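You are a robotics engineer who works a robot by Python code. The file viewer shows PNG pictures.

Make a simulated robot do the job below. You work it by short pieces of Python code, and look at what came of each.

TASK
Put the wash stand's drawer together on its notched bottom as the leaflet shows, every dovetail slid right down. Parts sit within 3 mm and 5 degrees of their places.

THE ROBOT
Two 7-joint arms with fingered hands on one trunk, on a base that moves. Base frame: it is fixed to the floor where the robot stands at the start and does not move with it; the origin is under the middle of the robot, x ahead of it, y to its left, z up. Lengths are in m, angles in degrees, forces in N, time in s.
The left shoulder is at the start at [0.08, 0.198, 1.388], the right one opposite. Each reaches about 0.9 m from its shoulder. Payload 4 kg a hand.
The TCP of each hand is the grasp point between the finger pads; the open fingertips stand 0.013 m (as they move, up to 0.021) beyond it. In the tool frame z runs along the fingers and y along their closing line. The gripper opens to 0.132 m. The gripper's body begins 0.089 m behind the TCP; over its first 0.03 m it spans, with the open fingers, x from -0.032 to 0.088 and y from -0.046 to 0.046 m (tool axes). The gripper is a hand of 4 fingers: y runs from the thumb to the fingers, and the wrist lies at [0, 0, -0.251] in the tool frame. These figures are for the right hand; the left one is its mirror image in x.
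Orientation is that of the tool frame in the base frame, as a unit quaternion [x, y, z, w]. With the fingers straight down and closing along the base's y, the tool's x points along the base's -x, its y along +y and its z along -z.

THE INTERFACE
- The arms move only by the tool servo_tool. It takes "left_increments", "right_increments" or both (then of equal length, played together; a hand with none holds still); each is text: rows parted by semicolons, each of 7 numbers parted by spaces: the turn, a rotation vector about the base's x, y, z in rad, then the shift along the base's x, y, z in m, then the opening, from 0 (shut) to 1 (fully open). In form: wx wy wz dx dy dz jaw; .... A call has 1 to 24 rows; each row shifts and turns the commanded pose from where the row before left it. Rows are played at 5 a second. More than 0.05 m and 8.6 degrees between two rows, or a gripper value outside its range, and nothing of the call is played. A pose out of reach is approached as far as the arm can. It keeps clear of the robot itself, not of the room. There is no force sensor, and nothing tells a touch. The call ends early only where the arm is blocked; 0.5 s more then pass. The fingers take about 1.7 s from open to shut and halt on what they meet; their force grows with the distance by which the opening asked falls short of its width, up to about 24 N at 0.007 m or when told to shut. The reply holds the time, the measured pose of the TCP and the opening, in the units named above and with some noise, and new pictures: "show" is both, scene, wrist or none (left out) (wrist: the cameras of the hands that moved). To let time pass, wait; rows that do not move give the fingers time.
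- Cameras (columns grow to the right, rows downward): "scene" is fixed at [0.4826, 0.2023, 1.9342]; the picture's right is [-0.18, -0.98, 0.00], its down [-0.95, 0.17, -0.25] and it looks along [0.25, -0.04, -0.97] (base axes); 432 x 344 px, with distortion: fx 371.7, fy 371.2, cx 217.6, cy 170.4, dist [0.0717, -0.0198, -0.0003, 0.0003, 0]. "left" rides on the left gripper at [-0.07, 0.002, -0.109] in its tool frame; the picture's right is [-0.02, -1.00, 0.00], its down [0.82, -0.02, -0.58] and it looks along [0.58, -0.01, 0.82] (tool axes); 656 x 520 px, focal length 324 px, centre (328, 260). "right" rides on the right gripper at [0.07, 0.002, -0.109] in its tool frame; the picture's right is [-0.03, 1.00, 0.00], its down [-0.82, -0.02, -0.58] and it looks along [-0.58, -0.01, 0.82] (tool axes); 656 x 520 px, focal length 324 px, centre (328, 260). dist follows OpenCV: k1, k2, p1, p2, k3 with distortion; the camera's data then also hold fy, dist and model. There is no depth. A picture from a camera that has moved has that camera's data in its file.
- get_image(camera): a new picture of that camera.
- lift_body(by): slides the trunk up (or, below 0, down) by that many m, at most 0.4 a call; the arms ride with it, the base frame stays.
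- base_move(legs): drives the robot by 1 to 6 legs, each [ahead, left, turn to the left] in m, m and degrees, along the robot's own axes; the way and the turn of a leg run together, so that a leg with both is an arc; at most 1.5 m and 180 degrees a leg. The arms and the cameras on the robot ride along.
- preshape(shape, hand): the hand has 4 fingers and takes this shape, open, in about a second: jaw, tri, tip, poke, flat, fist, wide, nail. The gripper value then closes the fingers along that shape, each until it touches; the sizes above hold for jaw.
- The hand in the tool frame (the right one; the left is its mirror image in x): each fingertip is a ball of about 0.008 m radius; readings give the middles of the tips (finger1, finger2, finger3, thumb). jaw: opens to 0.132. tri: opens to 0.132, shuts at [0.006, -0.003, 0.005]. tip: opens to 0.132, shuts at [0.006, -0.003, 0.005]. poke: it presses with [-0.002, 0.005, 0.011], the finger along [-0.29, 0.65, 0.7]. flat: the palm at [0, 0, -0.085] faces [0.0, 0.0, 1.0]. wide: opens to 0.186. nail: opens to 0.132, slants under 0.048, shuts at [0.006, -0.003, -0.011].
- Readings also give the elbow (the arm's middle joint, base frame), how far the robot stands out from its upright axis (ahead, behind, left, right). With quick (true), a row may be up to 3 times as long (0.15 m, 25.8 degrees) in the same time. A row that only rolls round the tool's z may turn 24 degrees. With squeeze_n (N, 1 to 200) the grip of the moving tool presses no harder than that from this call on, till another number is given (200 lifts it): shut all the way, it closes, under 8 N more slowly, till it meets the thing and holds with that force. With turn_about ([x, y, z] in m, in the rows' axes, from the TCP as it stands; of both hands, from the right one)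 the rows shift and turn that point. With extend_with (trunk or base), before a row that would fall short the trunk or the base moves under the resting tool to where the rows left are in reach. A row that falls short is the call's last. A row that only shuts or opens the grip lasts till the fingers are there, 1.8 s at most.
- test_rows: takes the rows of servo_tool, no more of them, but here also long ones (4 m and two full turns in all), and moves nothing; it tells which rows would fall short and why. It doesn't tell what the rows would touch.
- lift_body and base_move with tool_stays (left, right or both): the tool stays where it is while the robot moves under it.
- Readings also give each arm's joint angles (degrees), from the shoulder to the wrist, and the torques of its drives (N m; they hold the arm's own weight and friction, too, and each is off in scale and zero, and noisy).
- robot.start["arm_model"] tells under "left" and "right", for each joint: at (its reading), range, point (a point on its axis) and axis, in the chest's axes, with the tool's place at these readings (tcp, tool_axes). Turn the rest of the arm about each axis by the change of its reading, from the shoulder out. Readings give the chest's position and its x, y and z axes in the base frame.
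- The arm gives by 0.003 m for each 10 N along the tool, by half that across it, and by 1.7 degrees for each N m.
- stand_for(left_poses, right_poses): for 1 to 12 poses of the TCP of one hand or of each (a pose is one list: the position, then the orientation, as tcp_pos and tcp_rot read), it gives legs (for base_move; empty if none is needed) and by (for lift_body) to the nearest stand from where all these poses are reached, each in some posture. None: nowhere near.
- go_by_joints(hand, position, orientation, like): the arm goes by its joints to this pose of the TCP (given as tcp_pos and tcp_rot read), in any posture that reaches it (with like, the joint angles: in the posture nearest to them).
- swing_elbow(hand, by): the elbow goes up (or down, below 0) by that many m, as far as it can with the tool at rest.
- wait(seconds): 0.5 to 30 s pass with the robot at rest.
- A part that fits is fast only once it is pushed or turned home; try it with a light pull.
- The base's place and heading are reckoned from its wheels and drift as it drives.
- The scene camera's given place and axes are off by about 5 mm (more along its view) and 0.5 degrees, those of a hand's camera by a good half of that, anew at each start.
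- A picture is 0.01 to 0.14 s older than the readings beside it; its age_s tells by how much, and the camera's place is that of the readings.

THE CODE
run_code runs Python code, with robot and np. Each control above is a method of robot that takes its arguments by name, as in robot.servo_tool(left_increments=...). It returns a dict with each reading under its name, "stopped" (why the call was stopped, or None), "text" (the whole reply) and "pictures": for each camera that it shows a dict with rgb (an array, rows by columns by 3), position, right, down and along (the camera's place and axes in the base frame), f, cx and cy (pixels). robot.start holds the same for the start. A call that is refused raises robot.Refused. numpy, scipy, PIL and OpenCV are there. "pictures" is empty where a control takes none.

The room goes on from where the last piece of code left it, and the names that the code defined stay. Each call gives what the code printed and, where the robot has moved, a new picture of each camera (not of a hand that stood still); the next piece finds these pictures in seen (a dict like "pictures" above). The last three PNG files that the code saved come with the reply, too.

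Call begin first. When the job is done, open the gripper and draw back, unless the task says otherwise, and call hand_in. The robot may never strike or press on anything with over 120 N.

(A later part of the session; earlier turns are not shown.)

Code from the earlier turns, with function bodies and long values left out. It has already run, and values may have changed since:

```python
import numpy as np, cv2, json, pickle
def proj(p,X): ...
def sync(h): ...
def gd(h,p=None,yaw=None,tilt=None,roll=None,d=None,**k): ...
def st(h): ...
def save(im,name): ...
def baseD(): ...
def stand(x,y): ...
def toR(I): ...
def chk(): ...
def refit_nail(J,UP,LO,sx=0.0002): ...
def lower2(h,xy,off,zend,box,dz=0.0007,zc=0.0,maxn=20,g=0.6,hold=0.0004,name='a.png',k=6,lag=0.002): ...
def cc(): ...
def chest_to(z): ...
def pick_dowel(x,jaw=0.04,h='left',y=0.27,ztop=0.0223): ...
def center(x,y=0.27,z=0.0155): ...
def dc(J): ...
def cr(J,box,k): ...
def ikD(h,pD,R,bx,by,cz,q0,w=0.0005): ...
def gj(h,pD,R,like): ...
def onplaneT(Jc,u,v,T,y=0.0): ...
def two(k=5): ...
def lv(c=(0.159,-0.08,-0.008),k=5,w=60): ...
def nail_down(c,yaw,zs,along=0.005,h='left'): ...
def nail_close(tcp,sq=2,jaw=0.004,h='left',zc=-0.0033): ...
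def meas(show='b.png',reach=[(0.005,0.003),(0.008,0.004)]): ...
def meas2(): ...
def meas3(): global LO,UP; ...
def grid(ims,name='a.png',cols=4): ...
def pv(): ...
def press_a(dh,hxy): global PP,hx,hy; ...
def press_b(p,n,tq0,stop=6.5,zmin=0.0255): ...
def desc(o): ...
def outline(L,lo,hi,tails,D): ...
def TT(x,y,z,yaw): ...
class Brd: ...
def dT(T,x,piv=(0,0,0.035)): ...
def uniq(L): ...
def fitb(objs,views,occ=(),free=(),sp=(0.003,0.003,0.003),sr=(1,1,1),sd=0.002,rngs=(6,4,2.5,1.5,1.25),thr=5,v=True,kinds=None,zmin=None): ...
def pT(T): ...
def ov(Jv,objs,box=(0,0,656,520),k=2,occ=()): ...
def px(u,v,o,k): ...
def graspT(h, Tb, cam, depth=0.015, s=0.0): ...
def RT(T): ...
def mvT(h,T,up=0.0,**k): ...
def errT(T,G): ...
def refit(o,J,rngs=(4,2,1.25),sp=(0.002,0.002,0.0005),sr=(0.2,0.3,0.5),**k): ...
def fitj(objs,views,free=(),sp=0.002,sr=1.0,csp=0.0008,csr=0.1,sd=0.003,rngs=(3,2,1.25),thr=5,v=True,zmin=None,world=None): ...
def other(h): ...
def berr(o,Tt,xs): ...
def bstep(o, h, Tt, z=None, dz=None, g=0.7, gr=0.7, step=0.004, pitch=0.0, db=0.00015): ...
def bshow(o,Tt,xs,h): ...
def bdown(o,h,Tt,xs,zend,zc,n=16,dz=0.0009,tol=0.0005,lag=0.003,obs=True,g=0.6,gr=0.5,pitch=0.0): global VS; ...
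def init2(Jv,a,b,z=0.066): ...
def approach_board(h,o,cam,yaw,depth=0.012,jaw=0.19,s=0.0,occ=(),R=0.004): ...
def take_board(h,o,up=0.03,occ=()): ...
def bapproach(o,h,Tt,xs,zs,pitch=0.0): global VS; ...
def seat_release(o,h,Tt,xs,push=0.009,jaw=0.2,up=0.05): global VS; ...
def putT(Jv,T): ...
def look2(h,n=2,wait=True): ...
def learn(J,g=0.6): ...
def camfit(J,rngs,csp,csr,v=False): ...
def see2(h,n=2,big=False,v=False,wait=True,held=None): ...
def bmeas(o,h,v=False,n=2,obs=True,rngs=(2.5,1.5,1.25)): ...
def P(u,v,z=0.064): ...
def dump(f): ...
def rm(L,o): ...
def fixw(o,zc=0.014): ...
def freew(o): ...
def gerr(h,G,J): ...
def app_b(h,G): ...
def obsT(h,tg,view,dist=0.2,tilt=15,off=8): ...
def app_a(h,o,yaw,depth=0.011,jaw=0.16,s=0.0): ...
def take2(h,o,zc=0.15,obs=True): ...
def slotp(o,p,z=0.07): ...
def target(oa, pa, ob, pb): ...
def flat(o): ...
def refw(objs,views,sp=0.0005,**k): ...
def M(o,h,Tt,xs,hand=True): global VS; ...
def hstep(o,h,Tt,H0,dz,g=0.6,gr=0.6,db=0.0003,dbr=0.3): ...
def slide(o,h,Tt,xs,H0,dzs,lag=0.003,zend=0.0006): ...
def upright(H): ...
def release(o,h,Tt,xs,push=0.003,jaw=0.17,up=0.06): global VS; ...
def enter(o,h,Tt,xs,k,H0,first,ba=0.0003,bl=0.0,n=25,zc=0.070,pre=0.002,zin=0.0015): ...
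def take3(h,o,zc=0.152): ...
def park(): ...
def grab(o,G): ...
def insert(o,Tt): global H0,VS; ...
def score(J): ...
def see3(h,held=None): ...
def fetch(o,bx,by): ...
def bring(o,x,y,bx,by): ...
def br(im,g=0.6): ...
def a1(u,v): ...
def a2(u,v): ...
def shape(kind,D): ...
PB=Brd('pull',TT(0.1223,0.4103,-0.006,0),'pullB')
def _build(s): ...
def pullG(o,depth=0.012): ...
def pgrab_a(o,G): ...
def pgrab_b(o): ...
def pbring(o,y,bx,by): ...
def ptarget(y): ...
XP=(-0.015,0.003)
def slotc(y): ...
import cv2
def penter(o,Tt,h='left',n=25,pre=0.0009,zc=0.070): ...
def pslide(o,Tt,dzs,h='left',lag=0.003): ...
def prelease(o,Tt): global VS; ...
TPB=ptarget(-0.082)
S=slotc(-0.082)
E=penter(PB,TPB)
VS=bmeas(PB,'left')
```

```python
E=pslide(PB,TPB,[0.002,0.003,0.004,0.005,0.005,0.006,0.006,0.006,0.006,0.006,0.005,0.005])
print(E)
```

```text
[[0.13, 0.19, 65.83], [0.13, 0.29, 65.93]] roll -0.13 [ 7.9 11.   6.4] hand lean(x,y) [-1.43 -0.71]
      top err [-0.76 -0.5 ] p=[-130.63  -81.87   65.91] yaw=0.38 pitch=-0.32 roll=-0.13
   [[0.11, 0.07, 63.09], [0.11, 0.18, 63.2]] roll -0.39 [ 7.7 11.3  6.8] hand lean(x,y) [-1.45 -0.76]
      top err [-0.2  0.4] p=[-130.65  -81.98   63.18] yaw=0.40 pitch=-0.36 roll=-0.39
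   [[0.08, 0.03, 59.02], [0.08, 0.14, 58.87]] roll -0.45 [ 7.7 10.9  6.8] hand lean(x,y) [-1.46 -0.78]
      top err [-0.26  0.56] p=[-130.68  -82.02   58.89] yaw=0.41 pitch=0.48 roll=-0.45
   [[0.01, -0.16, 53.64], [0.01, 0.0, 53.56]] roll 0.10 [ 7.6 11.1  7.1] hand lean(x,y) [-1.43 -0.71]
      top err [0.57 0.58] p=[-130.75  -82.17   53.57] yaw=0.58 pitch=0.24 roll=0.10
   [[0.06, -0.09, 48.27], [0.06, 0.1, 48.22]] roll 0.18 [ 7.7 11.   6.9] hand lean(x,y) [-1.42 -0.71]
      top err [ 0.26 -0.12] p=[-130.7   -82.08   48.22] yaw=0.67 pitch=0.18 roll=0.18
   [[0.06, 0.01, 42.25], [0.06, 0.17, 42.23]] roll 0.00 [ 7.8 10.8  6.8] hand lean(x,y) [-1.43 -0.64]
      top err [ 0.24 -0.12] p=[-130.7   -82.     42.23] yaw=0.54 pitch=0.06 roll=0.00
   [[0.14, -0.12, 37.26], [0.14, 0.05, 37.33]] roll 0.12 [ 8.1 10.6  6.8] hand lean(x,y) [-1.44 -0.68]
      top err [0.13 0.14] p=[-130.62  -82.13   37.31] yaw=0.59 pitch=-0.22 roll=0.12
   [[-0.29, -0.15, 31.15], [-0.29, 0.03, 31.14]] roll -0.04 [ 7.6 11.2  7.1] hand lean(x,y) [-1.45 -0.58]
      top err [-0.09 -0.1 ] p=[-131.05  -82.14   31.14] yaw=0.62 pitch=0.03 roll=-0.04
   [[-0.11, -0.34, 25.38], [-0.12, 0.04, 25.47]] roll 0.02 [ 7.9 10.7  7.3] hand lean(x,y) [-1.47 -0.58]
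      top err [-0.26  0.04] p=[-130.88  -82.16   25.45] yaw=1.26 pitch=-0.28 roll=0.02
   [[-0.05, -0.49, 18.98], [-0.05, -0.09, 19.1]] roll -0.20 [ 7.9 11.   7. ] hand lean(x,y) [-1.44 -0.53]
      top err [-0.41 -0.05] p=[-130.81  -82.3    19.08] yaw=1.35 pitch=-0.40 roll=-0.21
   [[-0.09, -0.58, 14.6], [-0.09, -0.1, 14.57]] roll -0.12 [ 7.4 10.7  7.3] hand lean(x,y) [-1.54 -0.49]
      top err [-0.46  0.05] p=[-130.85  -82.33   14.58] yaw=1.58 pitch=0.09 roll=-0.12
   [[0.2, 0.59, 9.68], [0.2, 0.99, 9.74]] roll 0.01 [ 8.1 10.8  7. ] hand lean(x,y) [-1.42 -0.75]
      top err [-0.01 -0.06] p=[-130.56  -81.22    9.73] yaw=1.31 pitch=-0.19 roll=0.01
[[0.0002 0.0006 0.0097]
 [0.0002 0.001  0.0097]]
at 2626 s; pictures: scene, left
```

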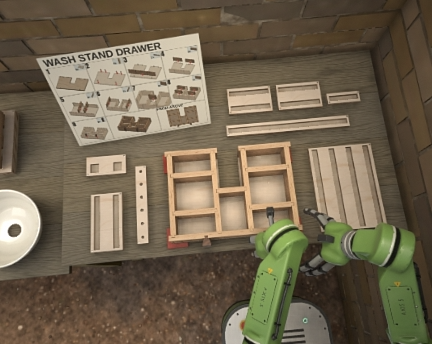

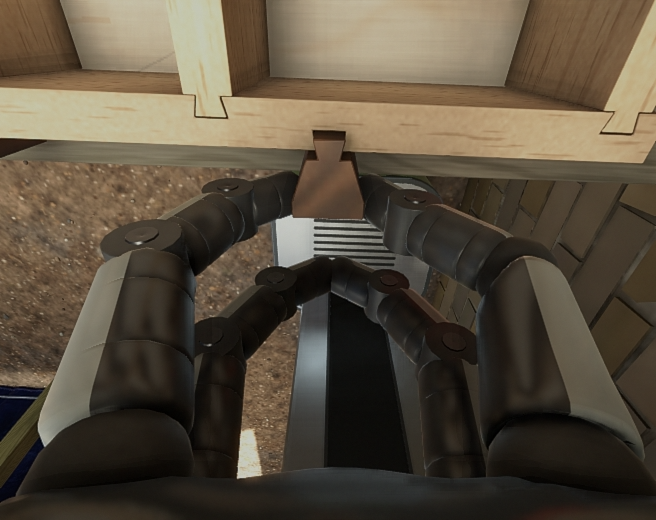

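```python
E=pslide(PB,TPB,[0.004,0.003,0.002,0.001,0.001])
print(E)
VS=bmeas(PB,'left')
save(cr(VS[0],(270,110,390,230),7),'a.png')
save(VS[1]['rgb'],'b.png')
```

```text
[[0.01, -0.63, 5.87], [0.0, -0.1, 5.87]] roll 0.06 [ 8.1 10.3  6.6] hand lean(x,y) [-1.51 -0.59]
      top err [0.   0.91] p=[-130.76  -82.33    5.87] yaw=1.75 pitch=0.00 roll=0.06
   [[-0.03, -0.75, 3.71], [-0.04, -0.22, 3.71]] roll 0.28 [ 8.1 10.5  6.9] hand lean(x,y) [-1.4  -0.73]
      top err [ 0.01 -0.25] p=[-130.8   -82.45    3.71] yaw=1.75 pitch=-0.03 roll=0.28
   [[-0.55, -0.4, 1.05], [-0.55, 0.06, 0.93]] roll 0.50 [ 7.9 10.8  7.1] hand lean(x,y) [-1.36 -0.74]
      top err [-0.06 -0.59] p=[-131.31  -82.16    0.95] yaw=1.51 pitch=0.36 roll=0.51
   [[0.06, -0.01, 0.55], [0.05, 0.35, 0.62]] roll 0.27 [6.5 9.8 6.4] hand lean(x,y) [-1.45 -0.73]
      top err [-0.17 -0.52] p=[-130.71  -81.86    0.61] yaw=1.18 pitch=-0.21 roll=0.27
   [[0.24, -0.01, 0.4], [0.24, 0.28, 0.49]] roll 0.50 [6.4 9.4 6.1] hand lean(x,y) [-1.1  -0.78]
      top err [-0.16  0.01] p=[-130.52  -81.91    0.48] yaw=0.96 pitch=-0.30 roll=0.50
[[ 0.0002 -0.      0.0004]
 [ 0.0002  0.0003  0.0005]]
at 2632 s; pictures: scene, left, a.png, b.png
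```

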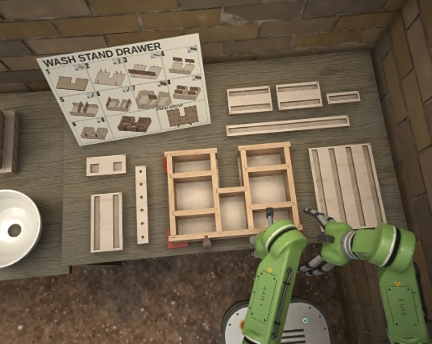

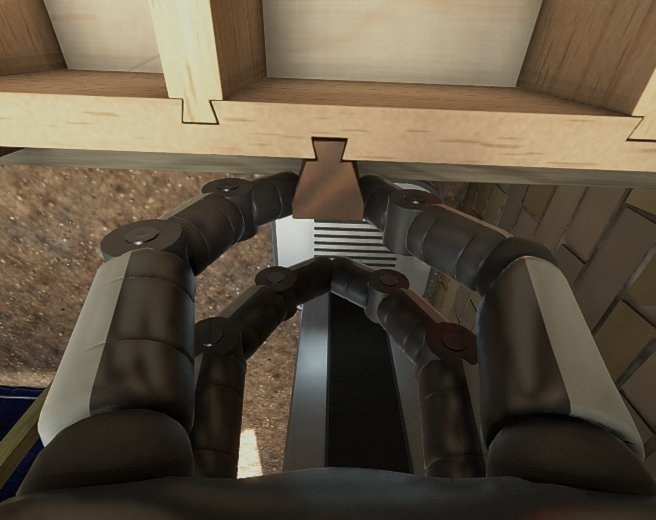

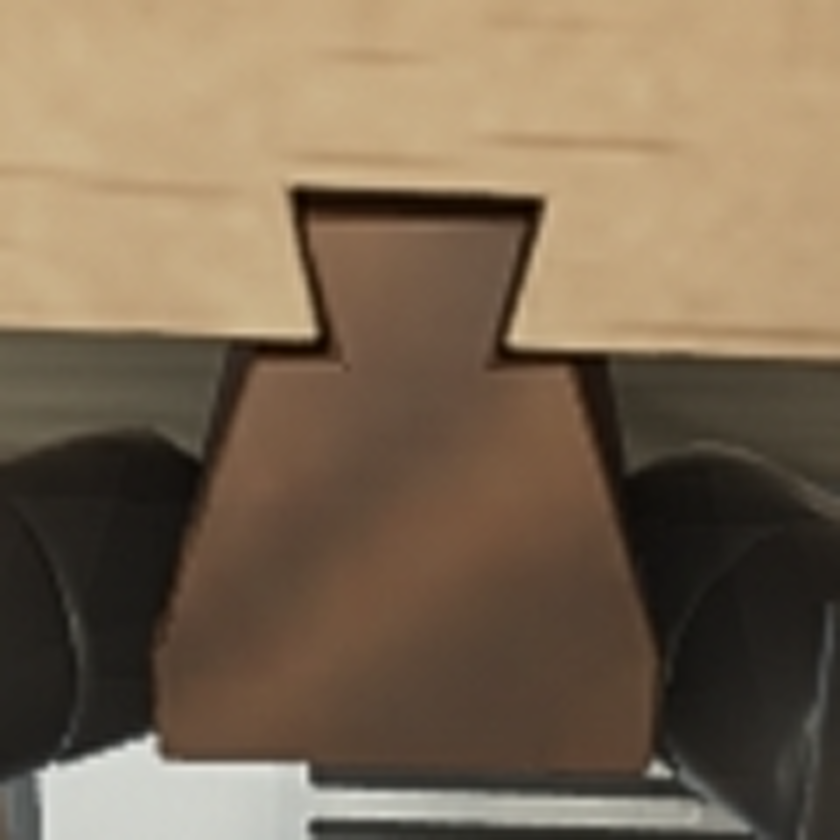

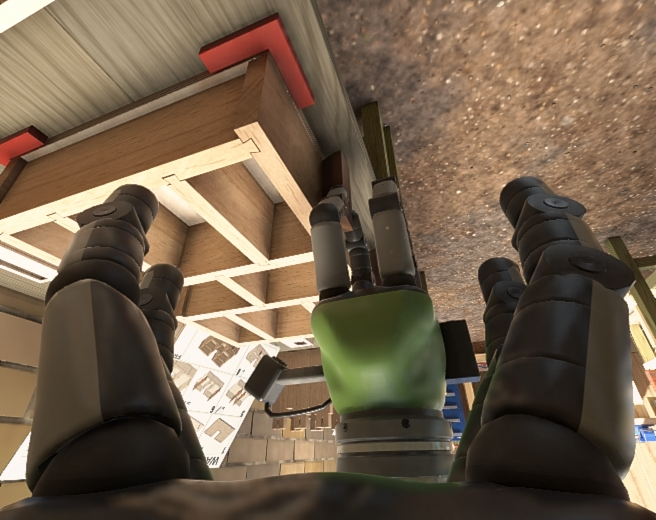

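```python
prelease(PB,TPB)
st()
```

```text
[[0.24, 0.02, 0.29], [0.24, 0.24, 0.48]] roll 0.64 [6.2 8.3 5.4] hand lean(x,y) [-1.2  -0.83]
  fit n=1675 inl=1436 med=0.23 [(0, 0, 107), (0, -1, 268), (1, 0, 115), (1, -1, 1185)] cam [[-0.0, 0.1, -0.2], [0.0, -0.0, -0.0]]
   pullB p=[-130.75  -82.01    0.49] yaw=0.66 pitch=-0.47 roll=0.38 sd [0.07 0.11 0.15] [0.13 0.13 0.23]
[[0.01, -0.03, 0.37], [0.01, 0.17, 0.52]]
Traceback (most recent call last):
  File "code299", line 2, in <module>
    st()
    ~~^^
TypeError: st() missing 1 required positional argument: 'h'
at 2638 s; pictures: scene, left, a.png
```

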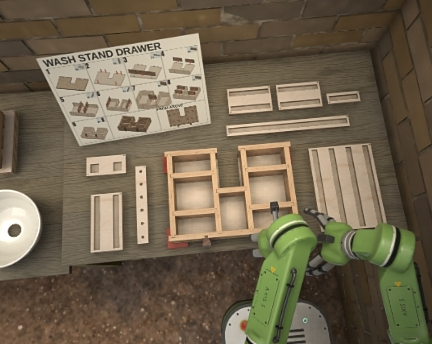

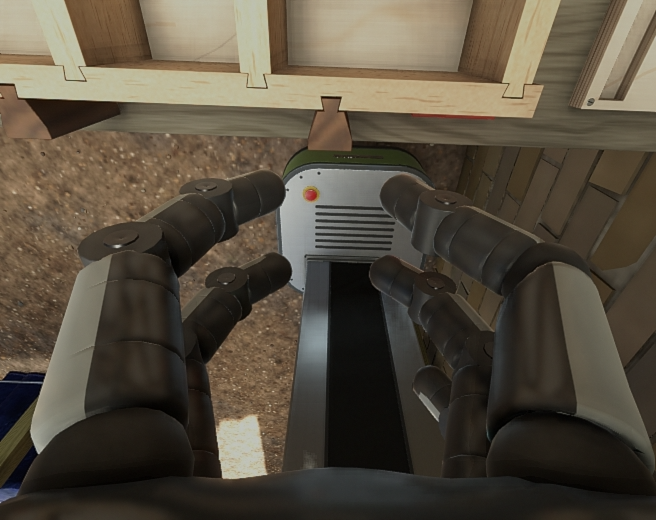

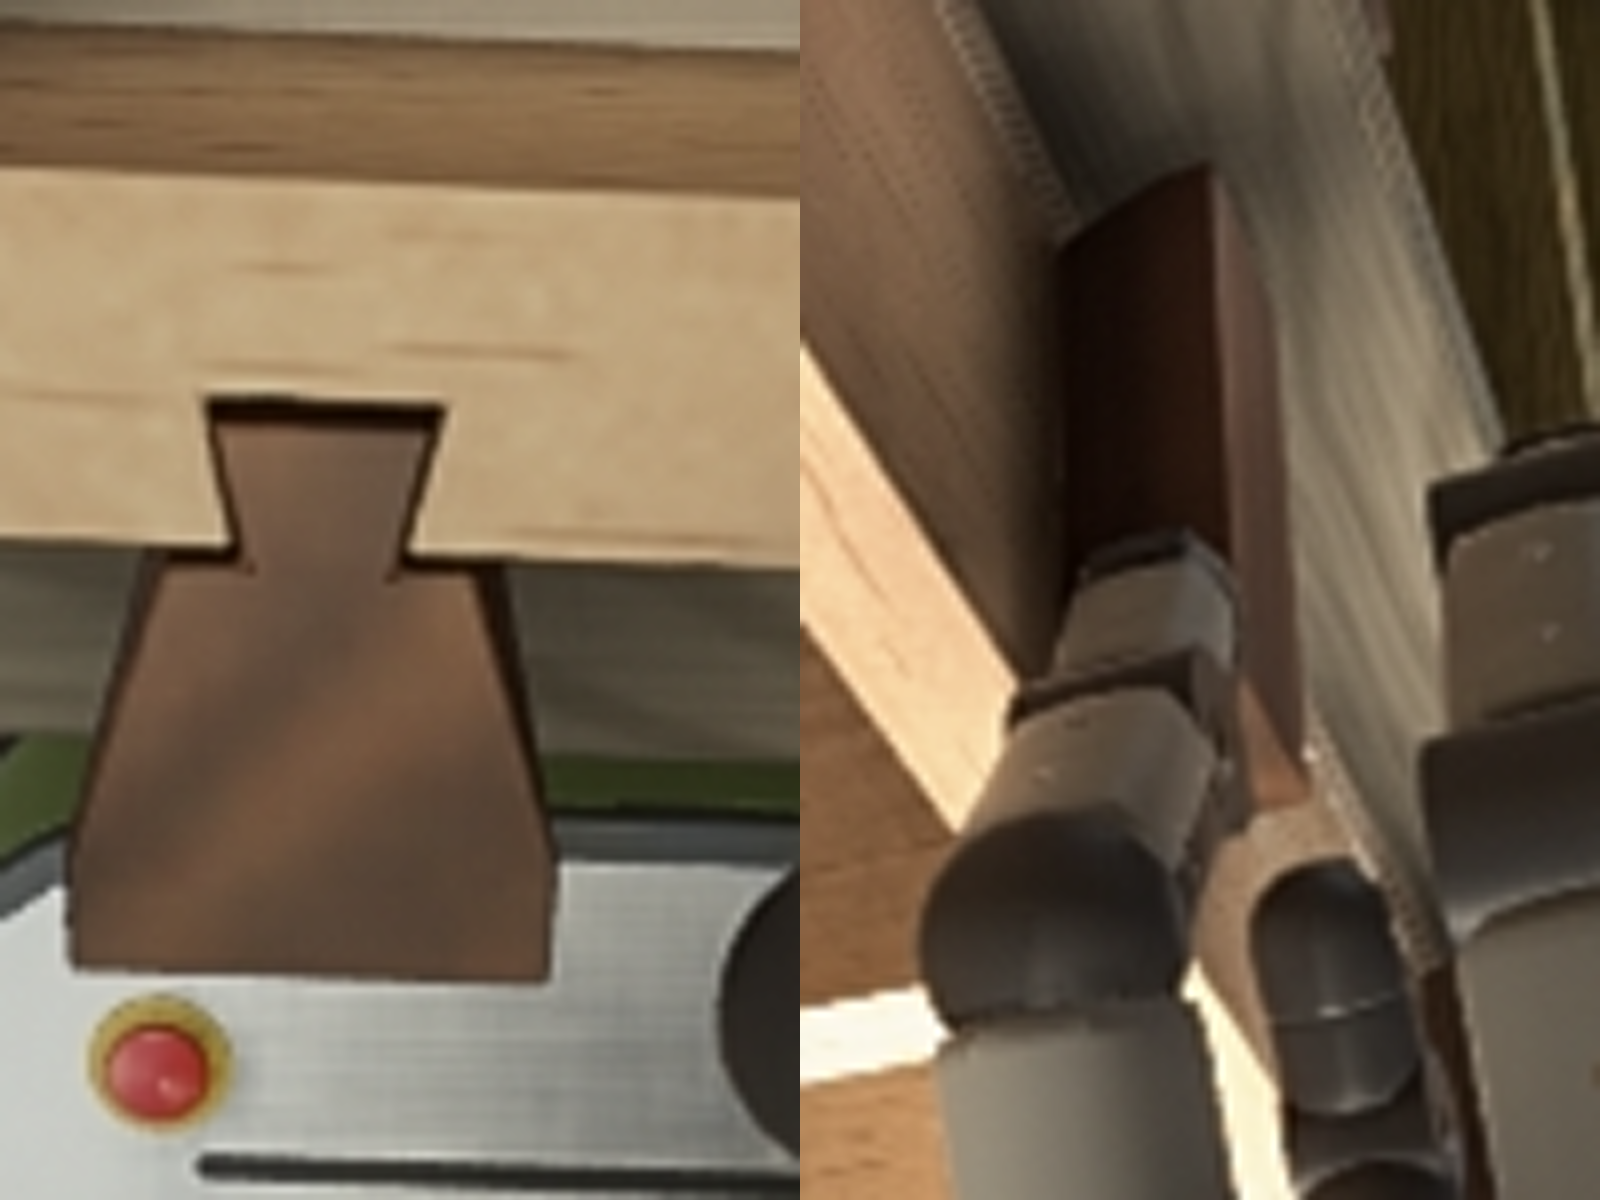

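```python
st('left'); st('right')
print(baseD())
dump(gd)
dump(stand)
dump(see2)
dump(see3)
```

```text
left t=2637.9 D=[-160.6  -80.7  143.5] ang=[ 1.1 -1.1 -0.7] err=[4.6 4.5 0.4] w=34.3 q=[-20.3, -34.8, 90.7, 51.5, 49.6, -135.6, 160.7] el=[-0.45  0.01  0.34]
right t=2637.9 D=[-160.4 -172.1  156. ] ang=[ 71.8 -24.    0.1] err=[-0.6  1.9 -0.3] w=131.7 q=[-15.1, -25.6, 55.5, 90.8, 151.0, 133.5, -6.8] el=[-0.46 -0.35  0.26]
[-0.5896 -0.1621]
gd: goto h, p if_not_none None jump_forward D2B p () yaw if_not_none None jump_forward yaw DYAW + tilt, roll 'd' d if_not_none None jump_forward TD None 3 None 3 [] np .array d float () @ k () return_value
stand: baseD () ->b drive float x, b 0 [] - () float y, b 1 [] - () ()
see2: look2 h, n wait () ->J held if_none tcpT J () HH h [] @ held ->.T big if_false None ->best camT J () ->C0 ((0, 0), (0.004, 0), (-0.004, 0), (0, 0.004), (0, -0.004)) for_iter ->d putT J dT C0 np .r_ d 0 0 0 0 [] PIV ('piv',) () () held if_none tcpT J () HH h [] @ held ->.T camfit J (7, 4, 2.5, 1.5) 0.004 0.3 () ->q best if_none q, best 0 [] 0.01 + bool(>) if_false q camT J () ->best q 0.88 bool(>) if_true jump_backward jump_forward putT J, best 1 [] () held if_none tcpT J () HH h [] @ held ->.T camfit J (2, 1.25) 0.001 0.1 v () jump_forward camfit J (3.5, 2, 1.25) 0.0012 0.1 v () held if_none tcpT J () HH h [] @ held ->.T learn J, big if_false 1.0 () J return_value 0.6 () J return_value
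see3: look2 h 2 () ->J camT J () ->C0 None ->best ((0, 0), (0, 0.004), (0, -0.004), (0.004, 0), (-0.004, 0)) for_iter ->d putT J dT C0 np .r_ d 0 0 0 0 [] PIV ('piv',) () () held if_none tcpT J () HH h [] @ held ->.T camfit J (4, 2.5, 1.5, 1.25) 0.003 0.2 () score J () ->s print '   start' d, s np .round tcpT J () None 3 3 [] 1000 * 1 () () best if_none s, best 0 [] bool(>) if_true jump_backward s camT J () ->best jump_backward putT J, best 1 [] () held if_none tcpT J () HH h [] @ held ->.T camfit J (2, 1.25) 0.001 0.1 True () learn J 1.0 () held if_none tcpT J () HH h [] @ held ->.T J return_value
at 2638 s; pictures: none, as the robot has not moved
```

```python
sync('left'); sync('right')
gd('right',(-0.20,-0.25,0.20),60,-15,0)
gd('left',(-0.16,-0.07,0.17),0,0,0,jaw=1.0)
gd('left',(-0.10,0.0,0.17),0,0,0,jaw=1.0)
st('left'); st('right')
J1=see2('left')
save(J1['rgb'],'a.png')
```

```text
left t=2641.3 D=[-99.3   2.  169.3] ang=[-0.2  0.1  0. ] err=[ 0.7  2.  -0.7] w=131.8 q=[-5.9, -19.7, 85.3, 43.4, 54.1, -140.3, 148.6] el=[-0.4   0.03  0.36]
right t=2641.3 D=[-199.2 -247.8  199.6] ang=[ 60.  -14.6  -0.1] err=[ 0.8  2.2 -0.4] w=131.7 q=[-10.2, -43.3, 74.3, 92.8, 130.5, 149.7, -14.5] el=[-0.5  -0.36  0.3 ]
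at 2642 s; pictures: scene, right, left, a.png
```

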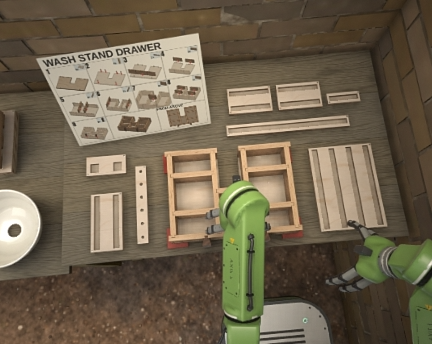

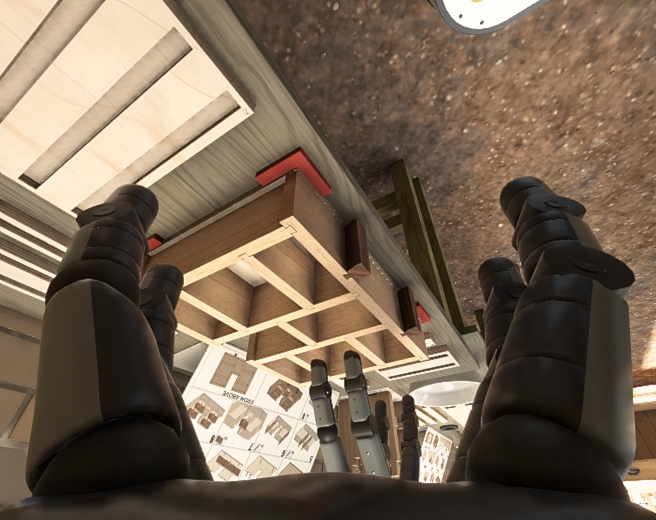

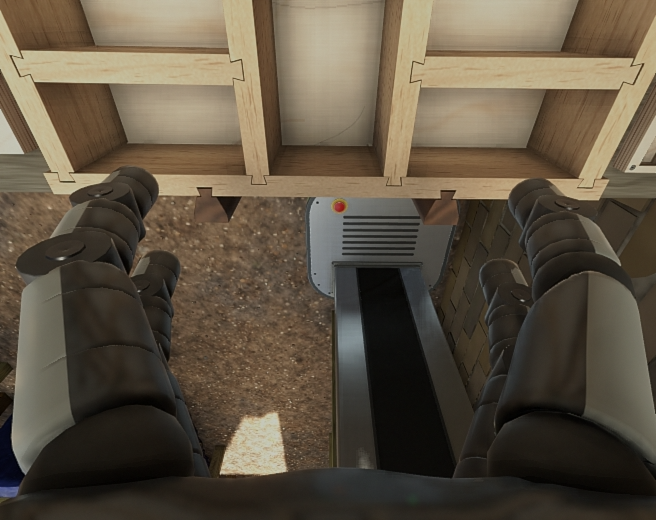

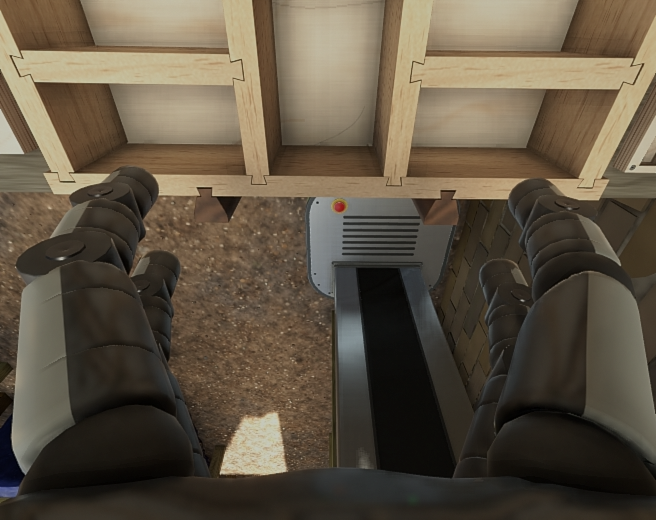

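```python
gd('left',(-0.01,0.0,0.18),0,0,0,jaw=1.0)
st('left')
J2=see2('left')
save(cr(J2,(0,0,656,260),2),'a.png')
try:
    gd('left',(0.06,0.0,0.19),0,0,0,jaw=1.0)
except Exception as e:
    print('stop',e)
st('left')
J3=see2('left')
save(cr(J3,(0,0,656,260),2),'b.png')
```

```text
left t=2643.2 D=[ -9.3   1.2 179.9] ang=[-0.2  0.1 -0.1] err=[ 0.7  1.2 -0.1] w=131.8 q=[-5.3, 8.6, 68.9, 28.3, 49.8, -134.3, 143.7] el=[-0.31  0.02  0.38]
left t=2644.7 D=[ 60.7   1.  189.3] ang=[-0.3  0.2 -0.1] err=[ 0.7  1.  -0.7] w=131.8 q=[-4.8, 33.8, 47.7, 19.1, 44.0, -125.4, 137.5] el=[-0.25  0.02  0.42]
at 2645 s; pictures: scene, left, a.png, b.png
```

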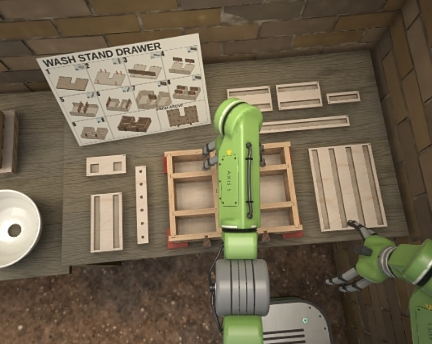

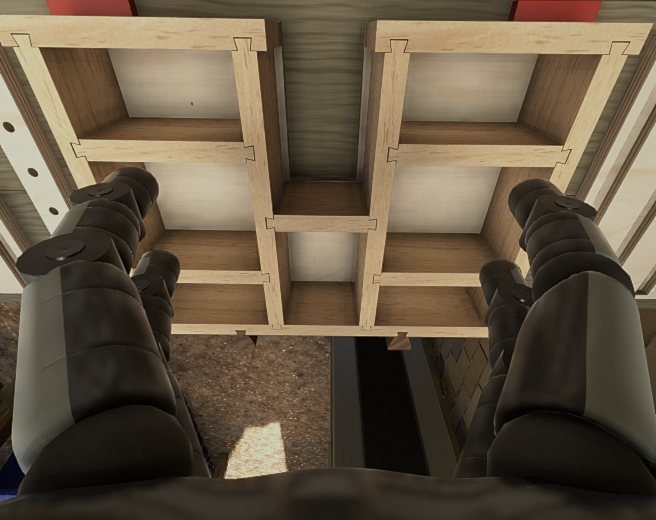

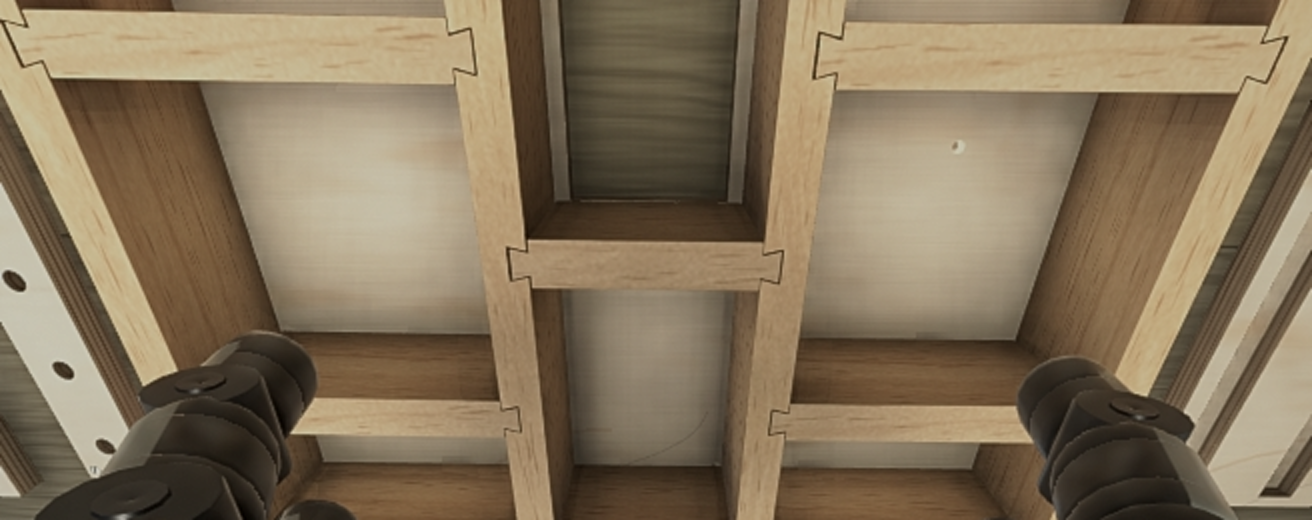

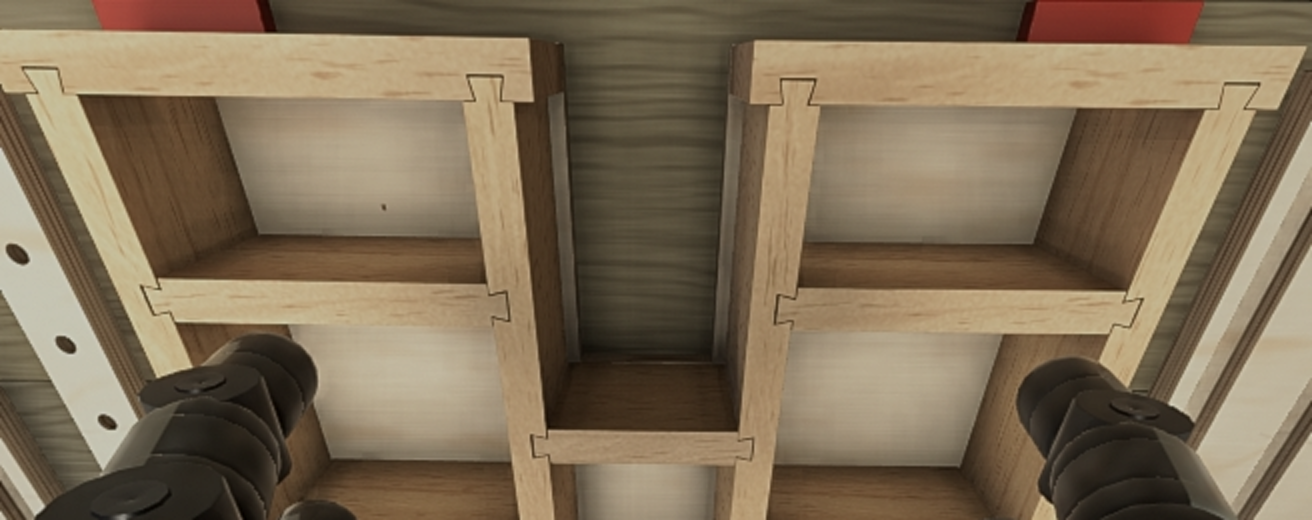

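```python
gd('left',(-0.15,0.18,0.22),0,0,0,jaw=1.0)
st('left')
gd('right',(-0.20,-0.15,0.20),30,0,0,jaw=1.0)
st('right')
J4=see2('right')
save(np.ascontiguousarray(cv2.resize(J4['rgb'][::-1,::-1],None,fx=2,fy=2,interpolation=cv2.INTER_CUBIC)),'a.png')
import glob,os
print(sorted(glob.glob('*.png'))[:80])
```

```text
left t=2647.7 D=[-150.4  182.1  221. ] ang=[-0.2  0.1 -0.1] err=[-0.4  2.1  1. ] w=131.8 q=[20.8, -25.9, 96.2, 45.6, 66.8, -155.9, 134.6] el=[-0.42  0.08  0.37]
right t=2650.2 D=[-199.3 -149.3  200.3] ang=[30.3 -0.1  0.1] err=[0.7 0.7 0.3] w=131.7 q=[-33.5, -27.8, 82.3, 62.8, 108.6, 160.7, 23.2] el=[-0.44 -0.32  0.34]
['a.png', 'a0.png', 'a1.png', 'a2.png', 'b.png', 'c.png', 'g.png', 'leaf_scene.png', 'scene4.png']
at 2651 s; pictures: scene, right, left, a.png
```

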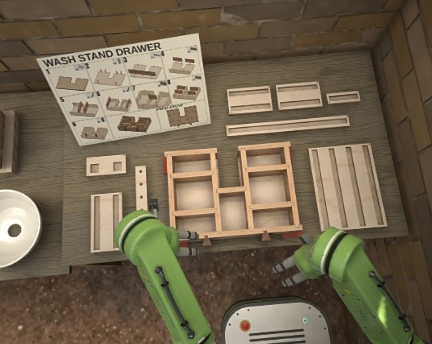

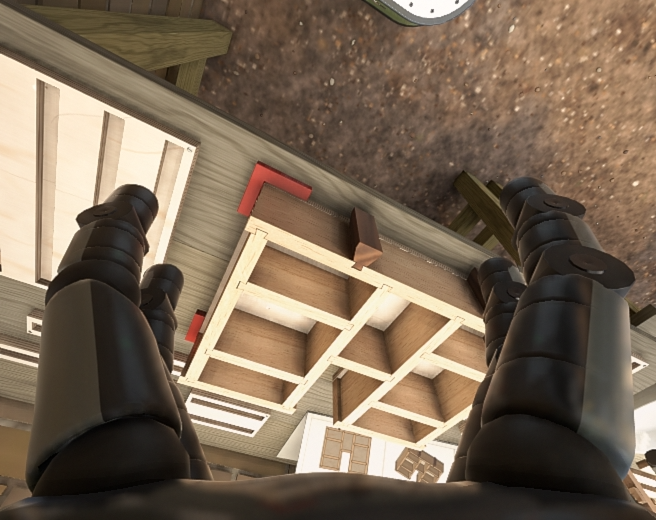

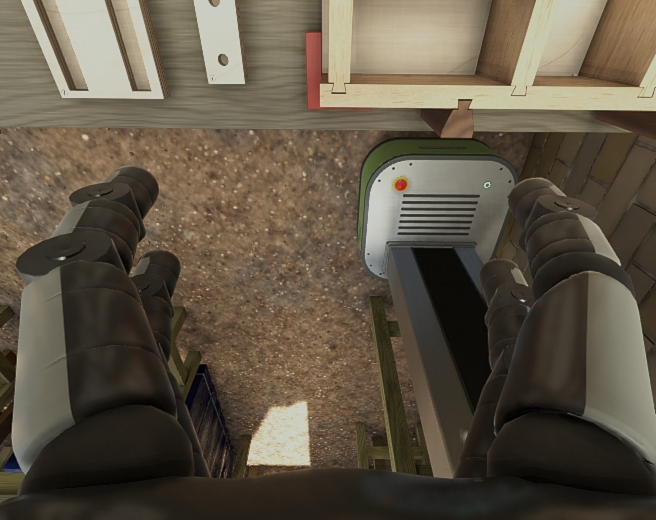

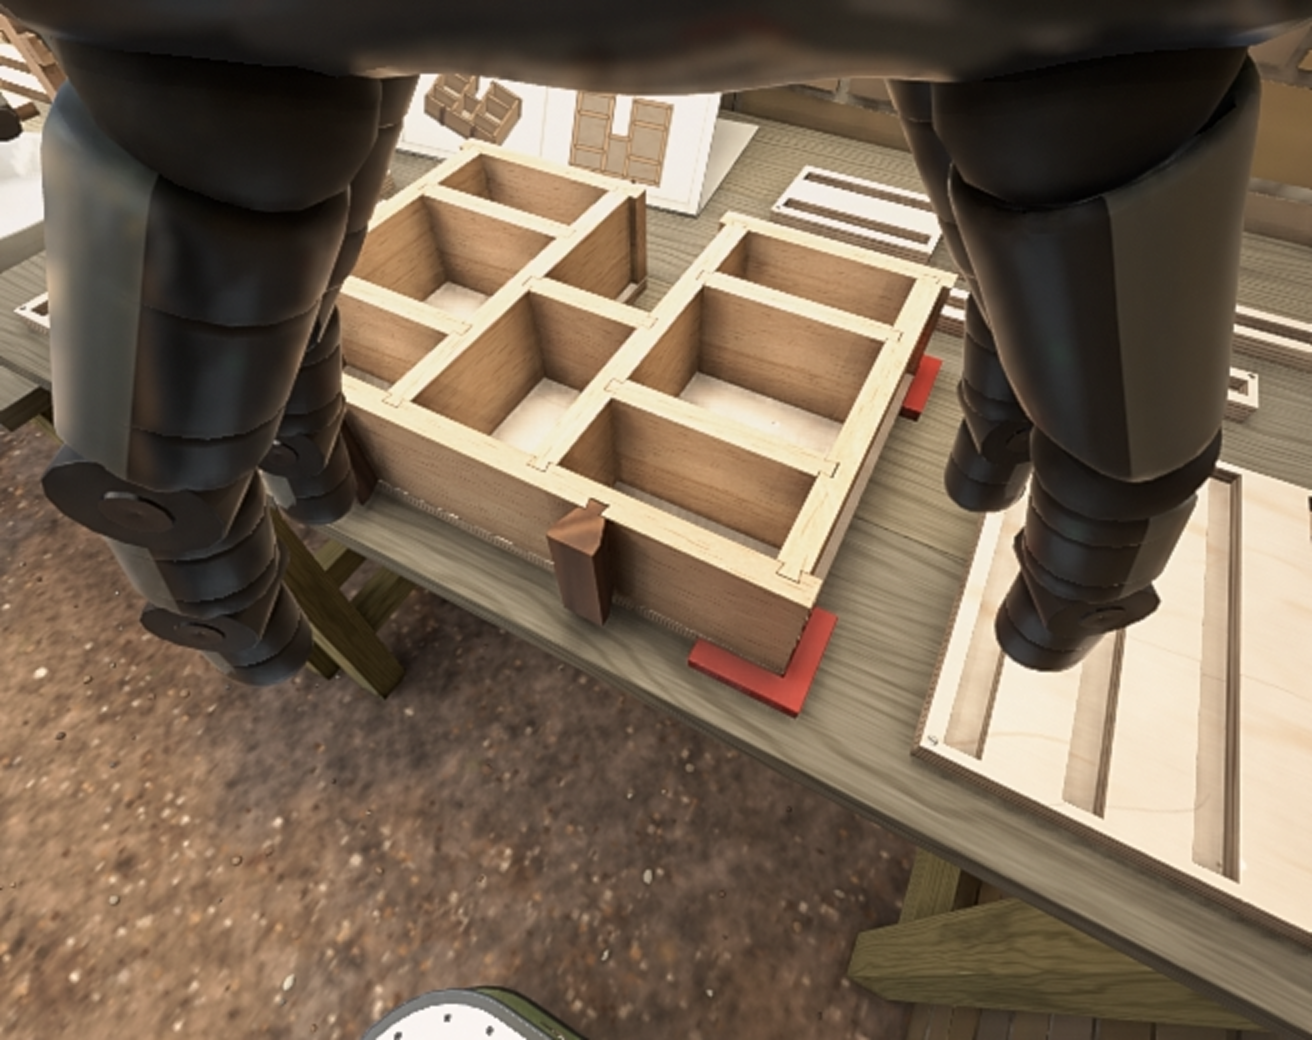

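```python
stand(-0.665,-0.162)
sync('left'); sync('right')
r=robot.wait(seconds=2)
st('left'); st('right'); print(baseD())
p=robot.get_image(camera='scene')['pictures']['scene']
save(cv2.resize(p['rgb'][70:270,70:400],None,fx=4,fy=4,interpolation=cv2.INTER_CUBIC),'a.png')
```

```text
base at [-0.6646 -0.1654] [0.0083, 0.0311, -4.6] None
left t=2652.4 D=[-230.7  179.6  221.8] ang=[-0.2 -0.2 -0.1] err=[0. 0. 0.] w=131.8 q=[20.8, -25.7, 92.3, 48.5, 64.9, -153.7, 132.8] el=[-0.5   0.07  0.38]
right t=2652.4 D=[-277.8 -153.   200.5] ang=[30.1  0.1  0.1] err=[0. 0. 0.] w=131.7 q=[-33.3, -27.7, 82.5, 62.3, 108.6, 160.9, 22.9] el=[-0.51 -0.32  0.34]
[-0.6646 -0.1654]
at 2654 s; pictures: scene, right, left, a.png
```

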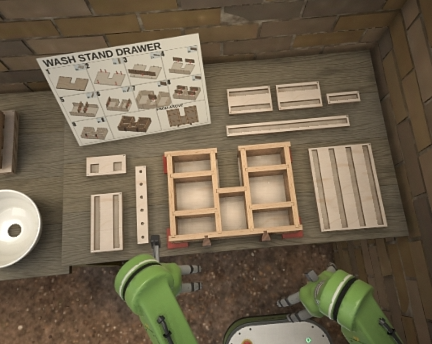

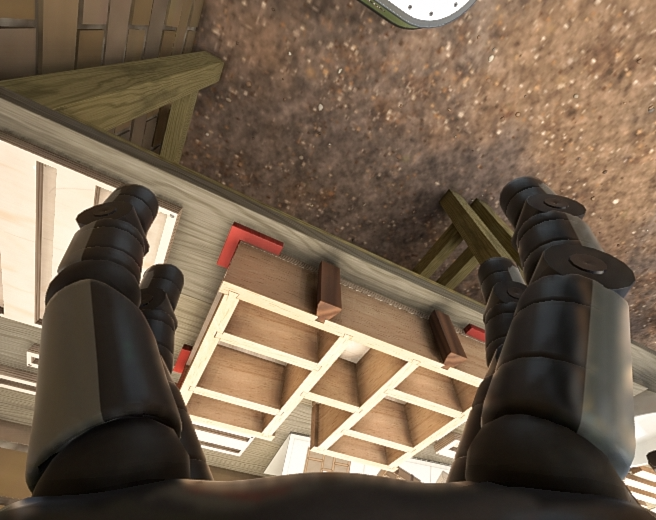

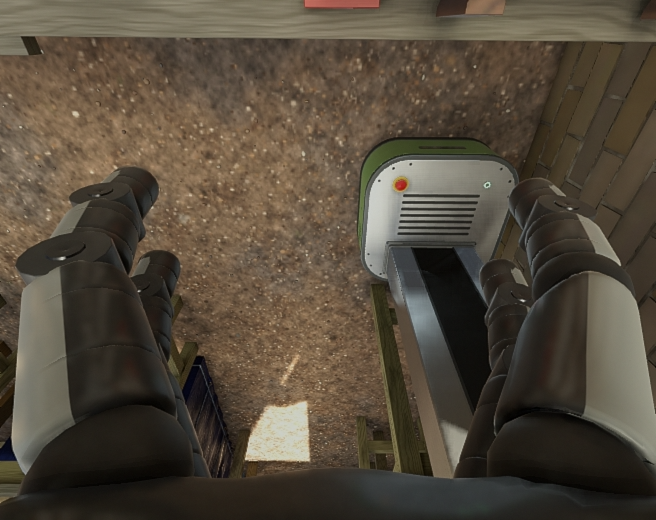

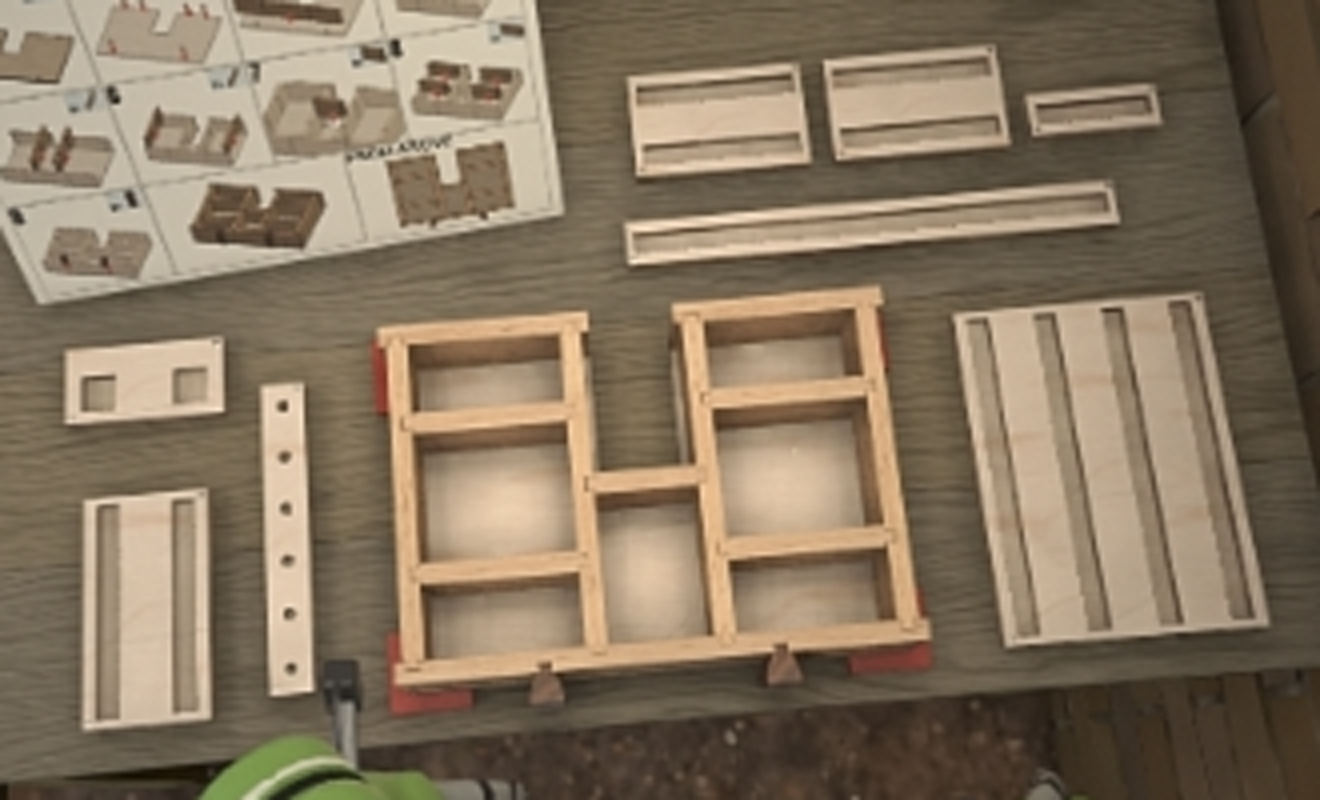

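Request:
hand_in()

```text
Handed in.
```

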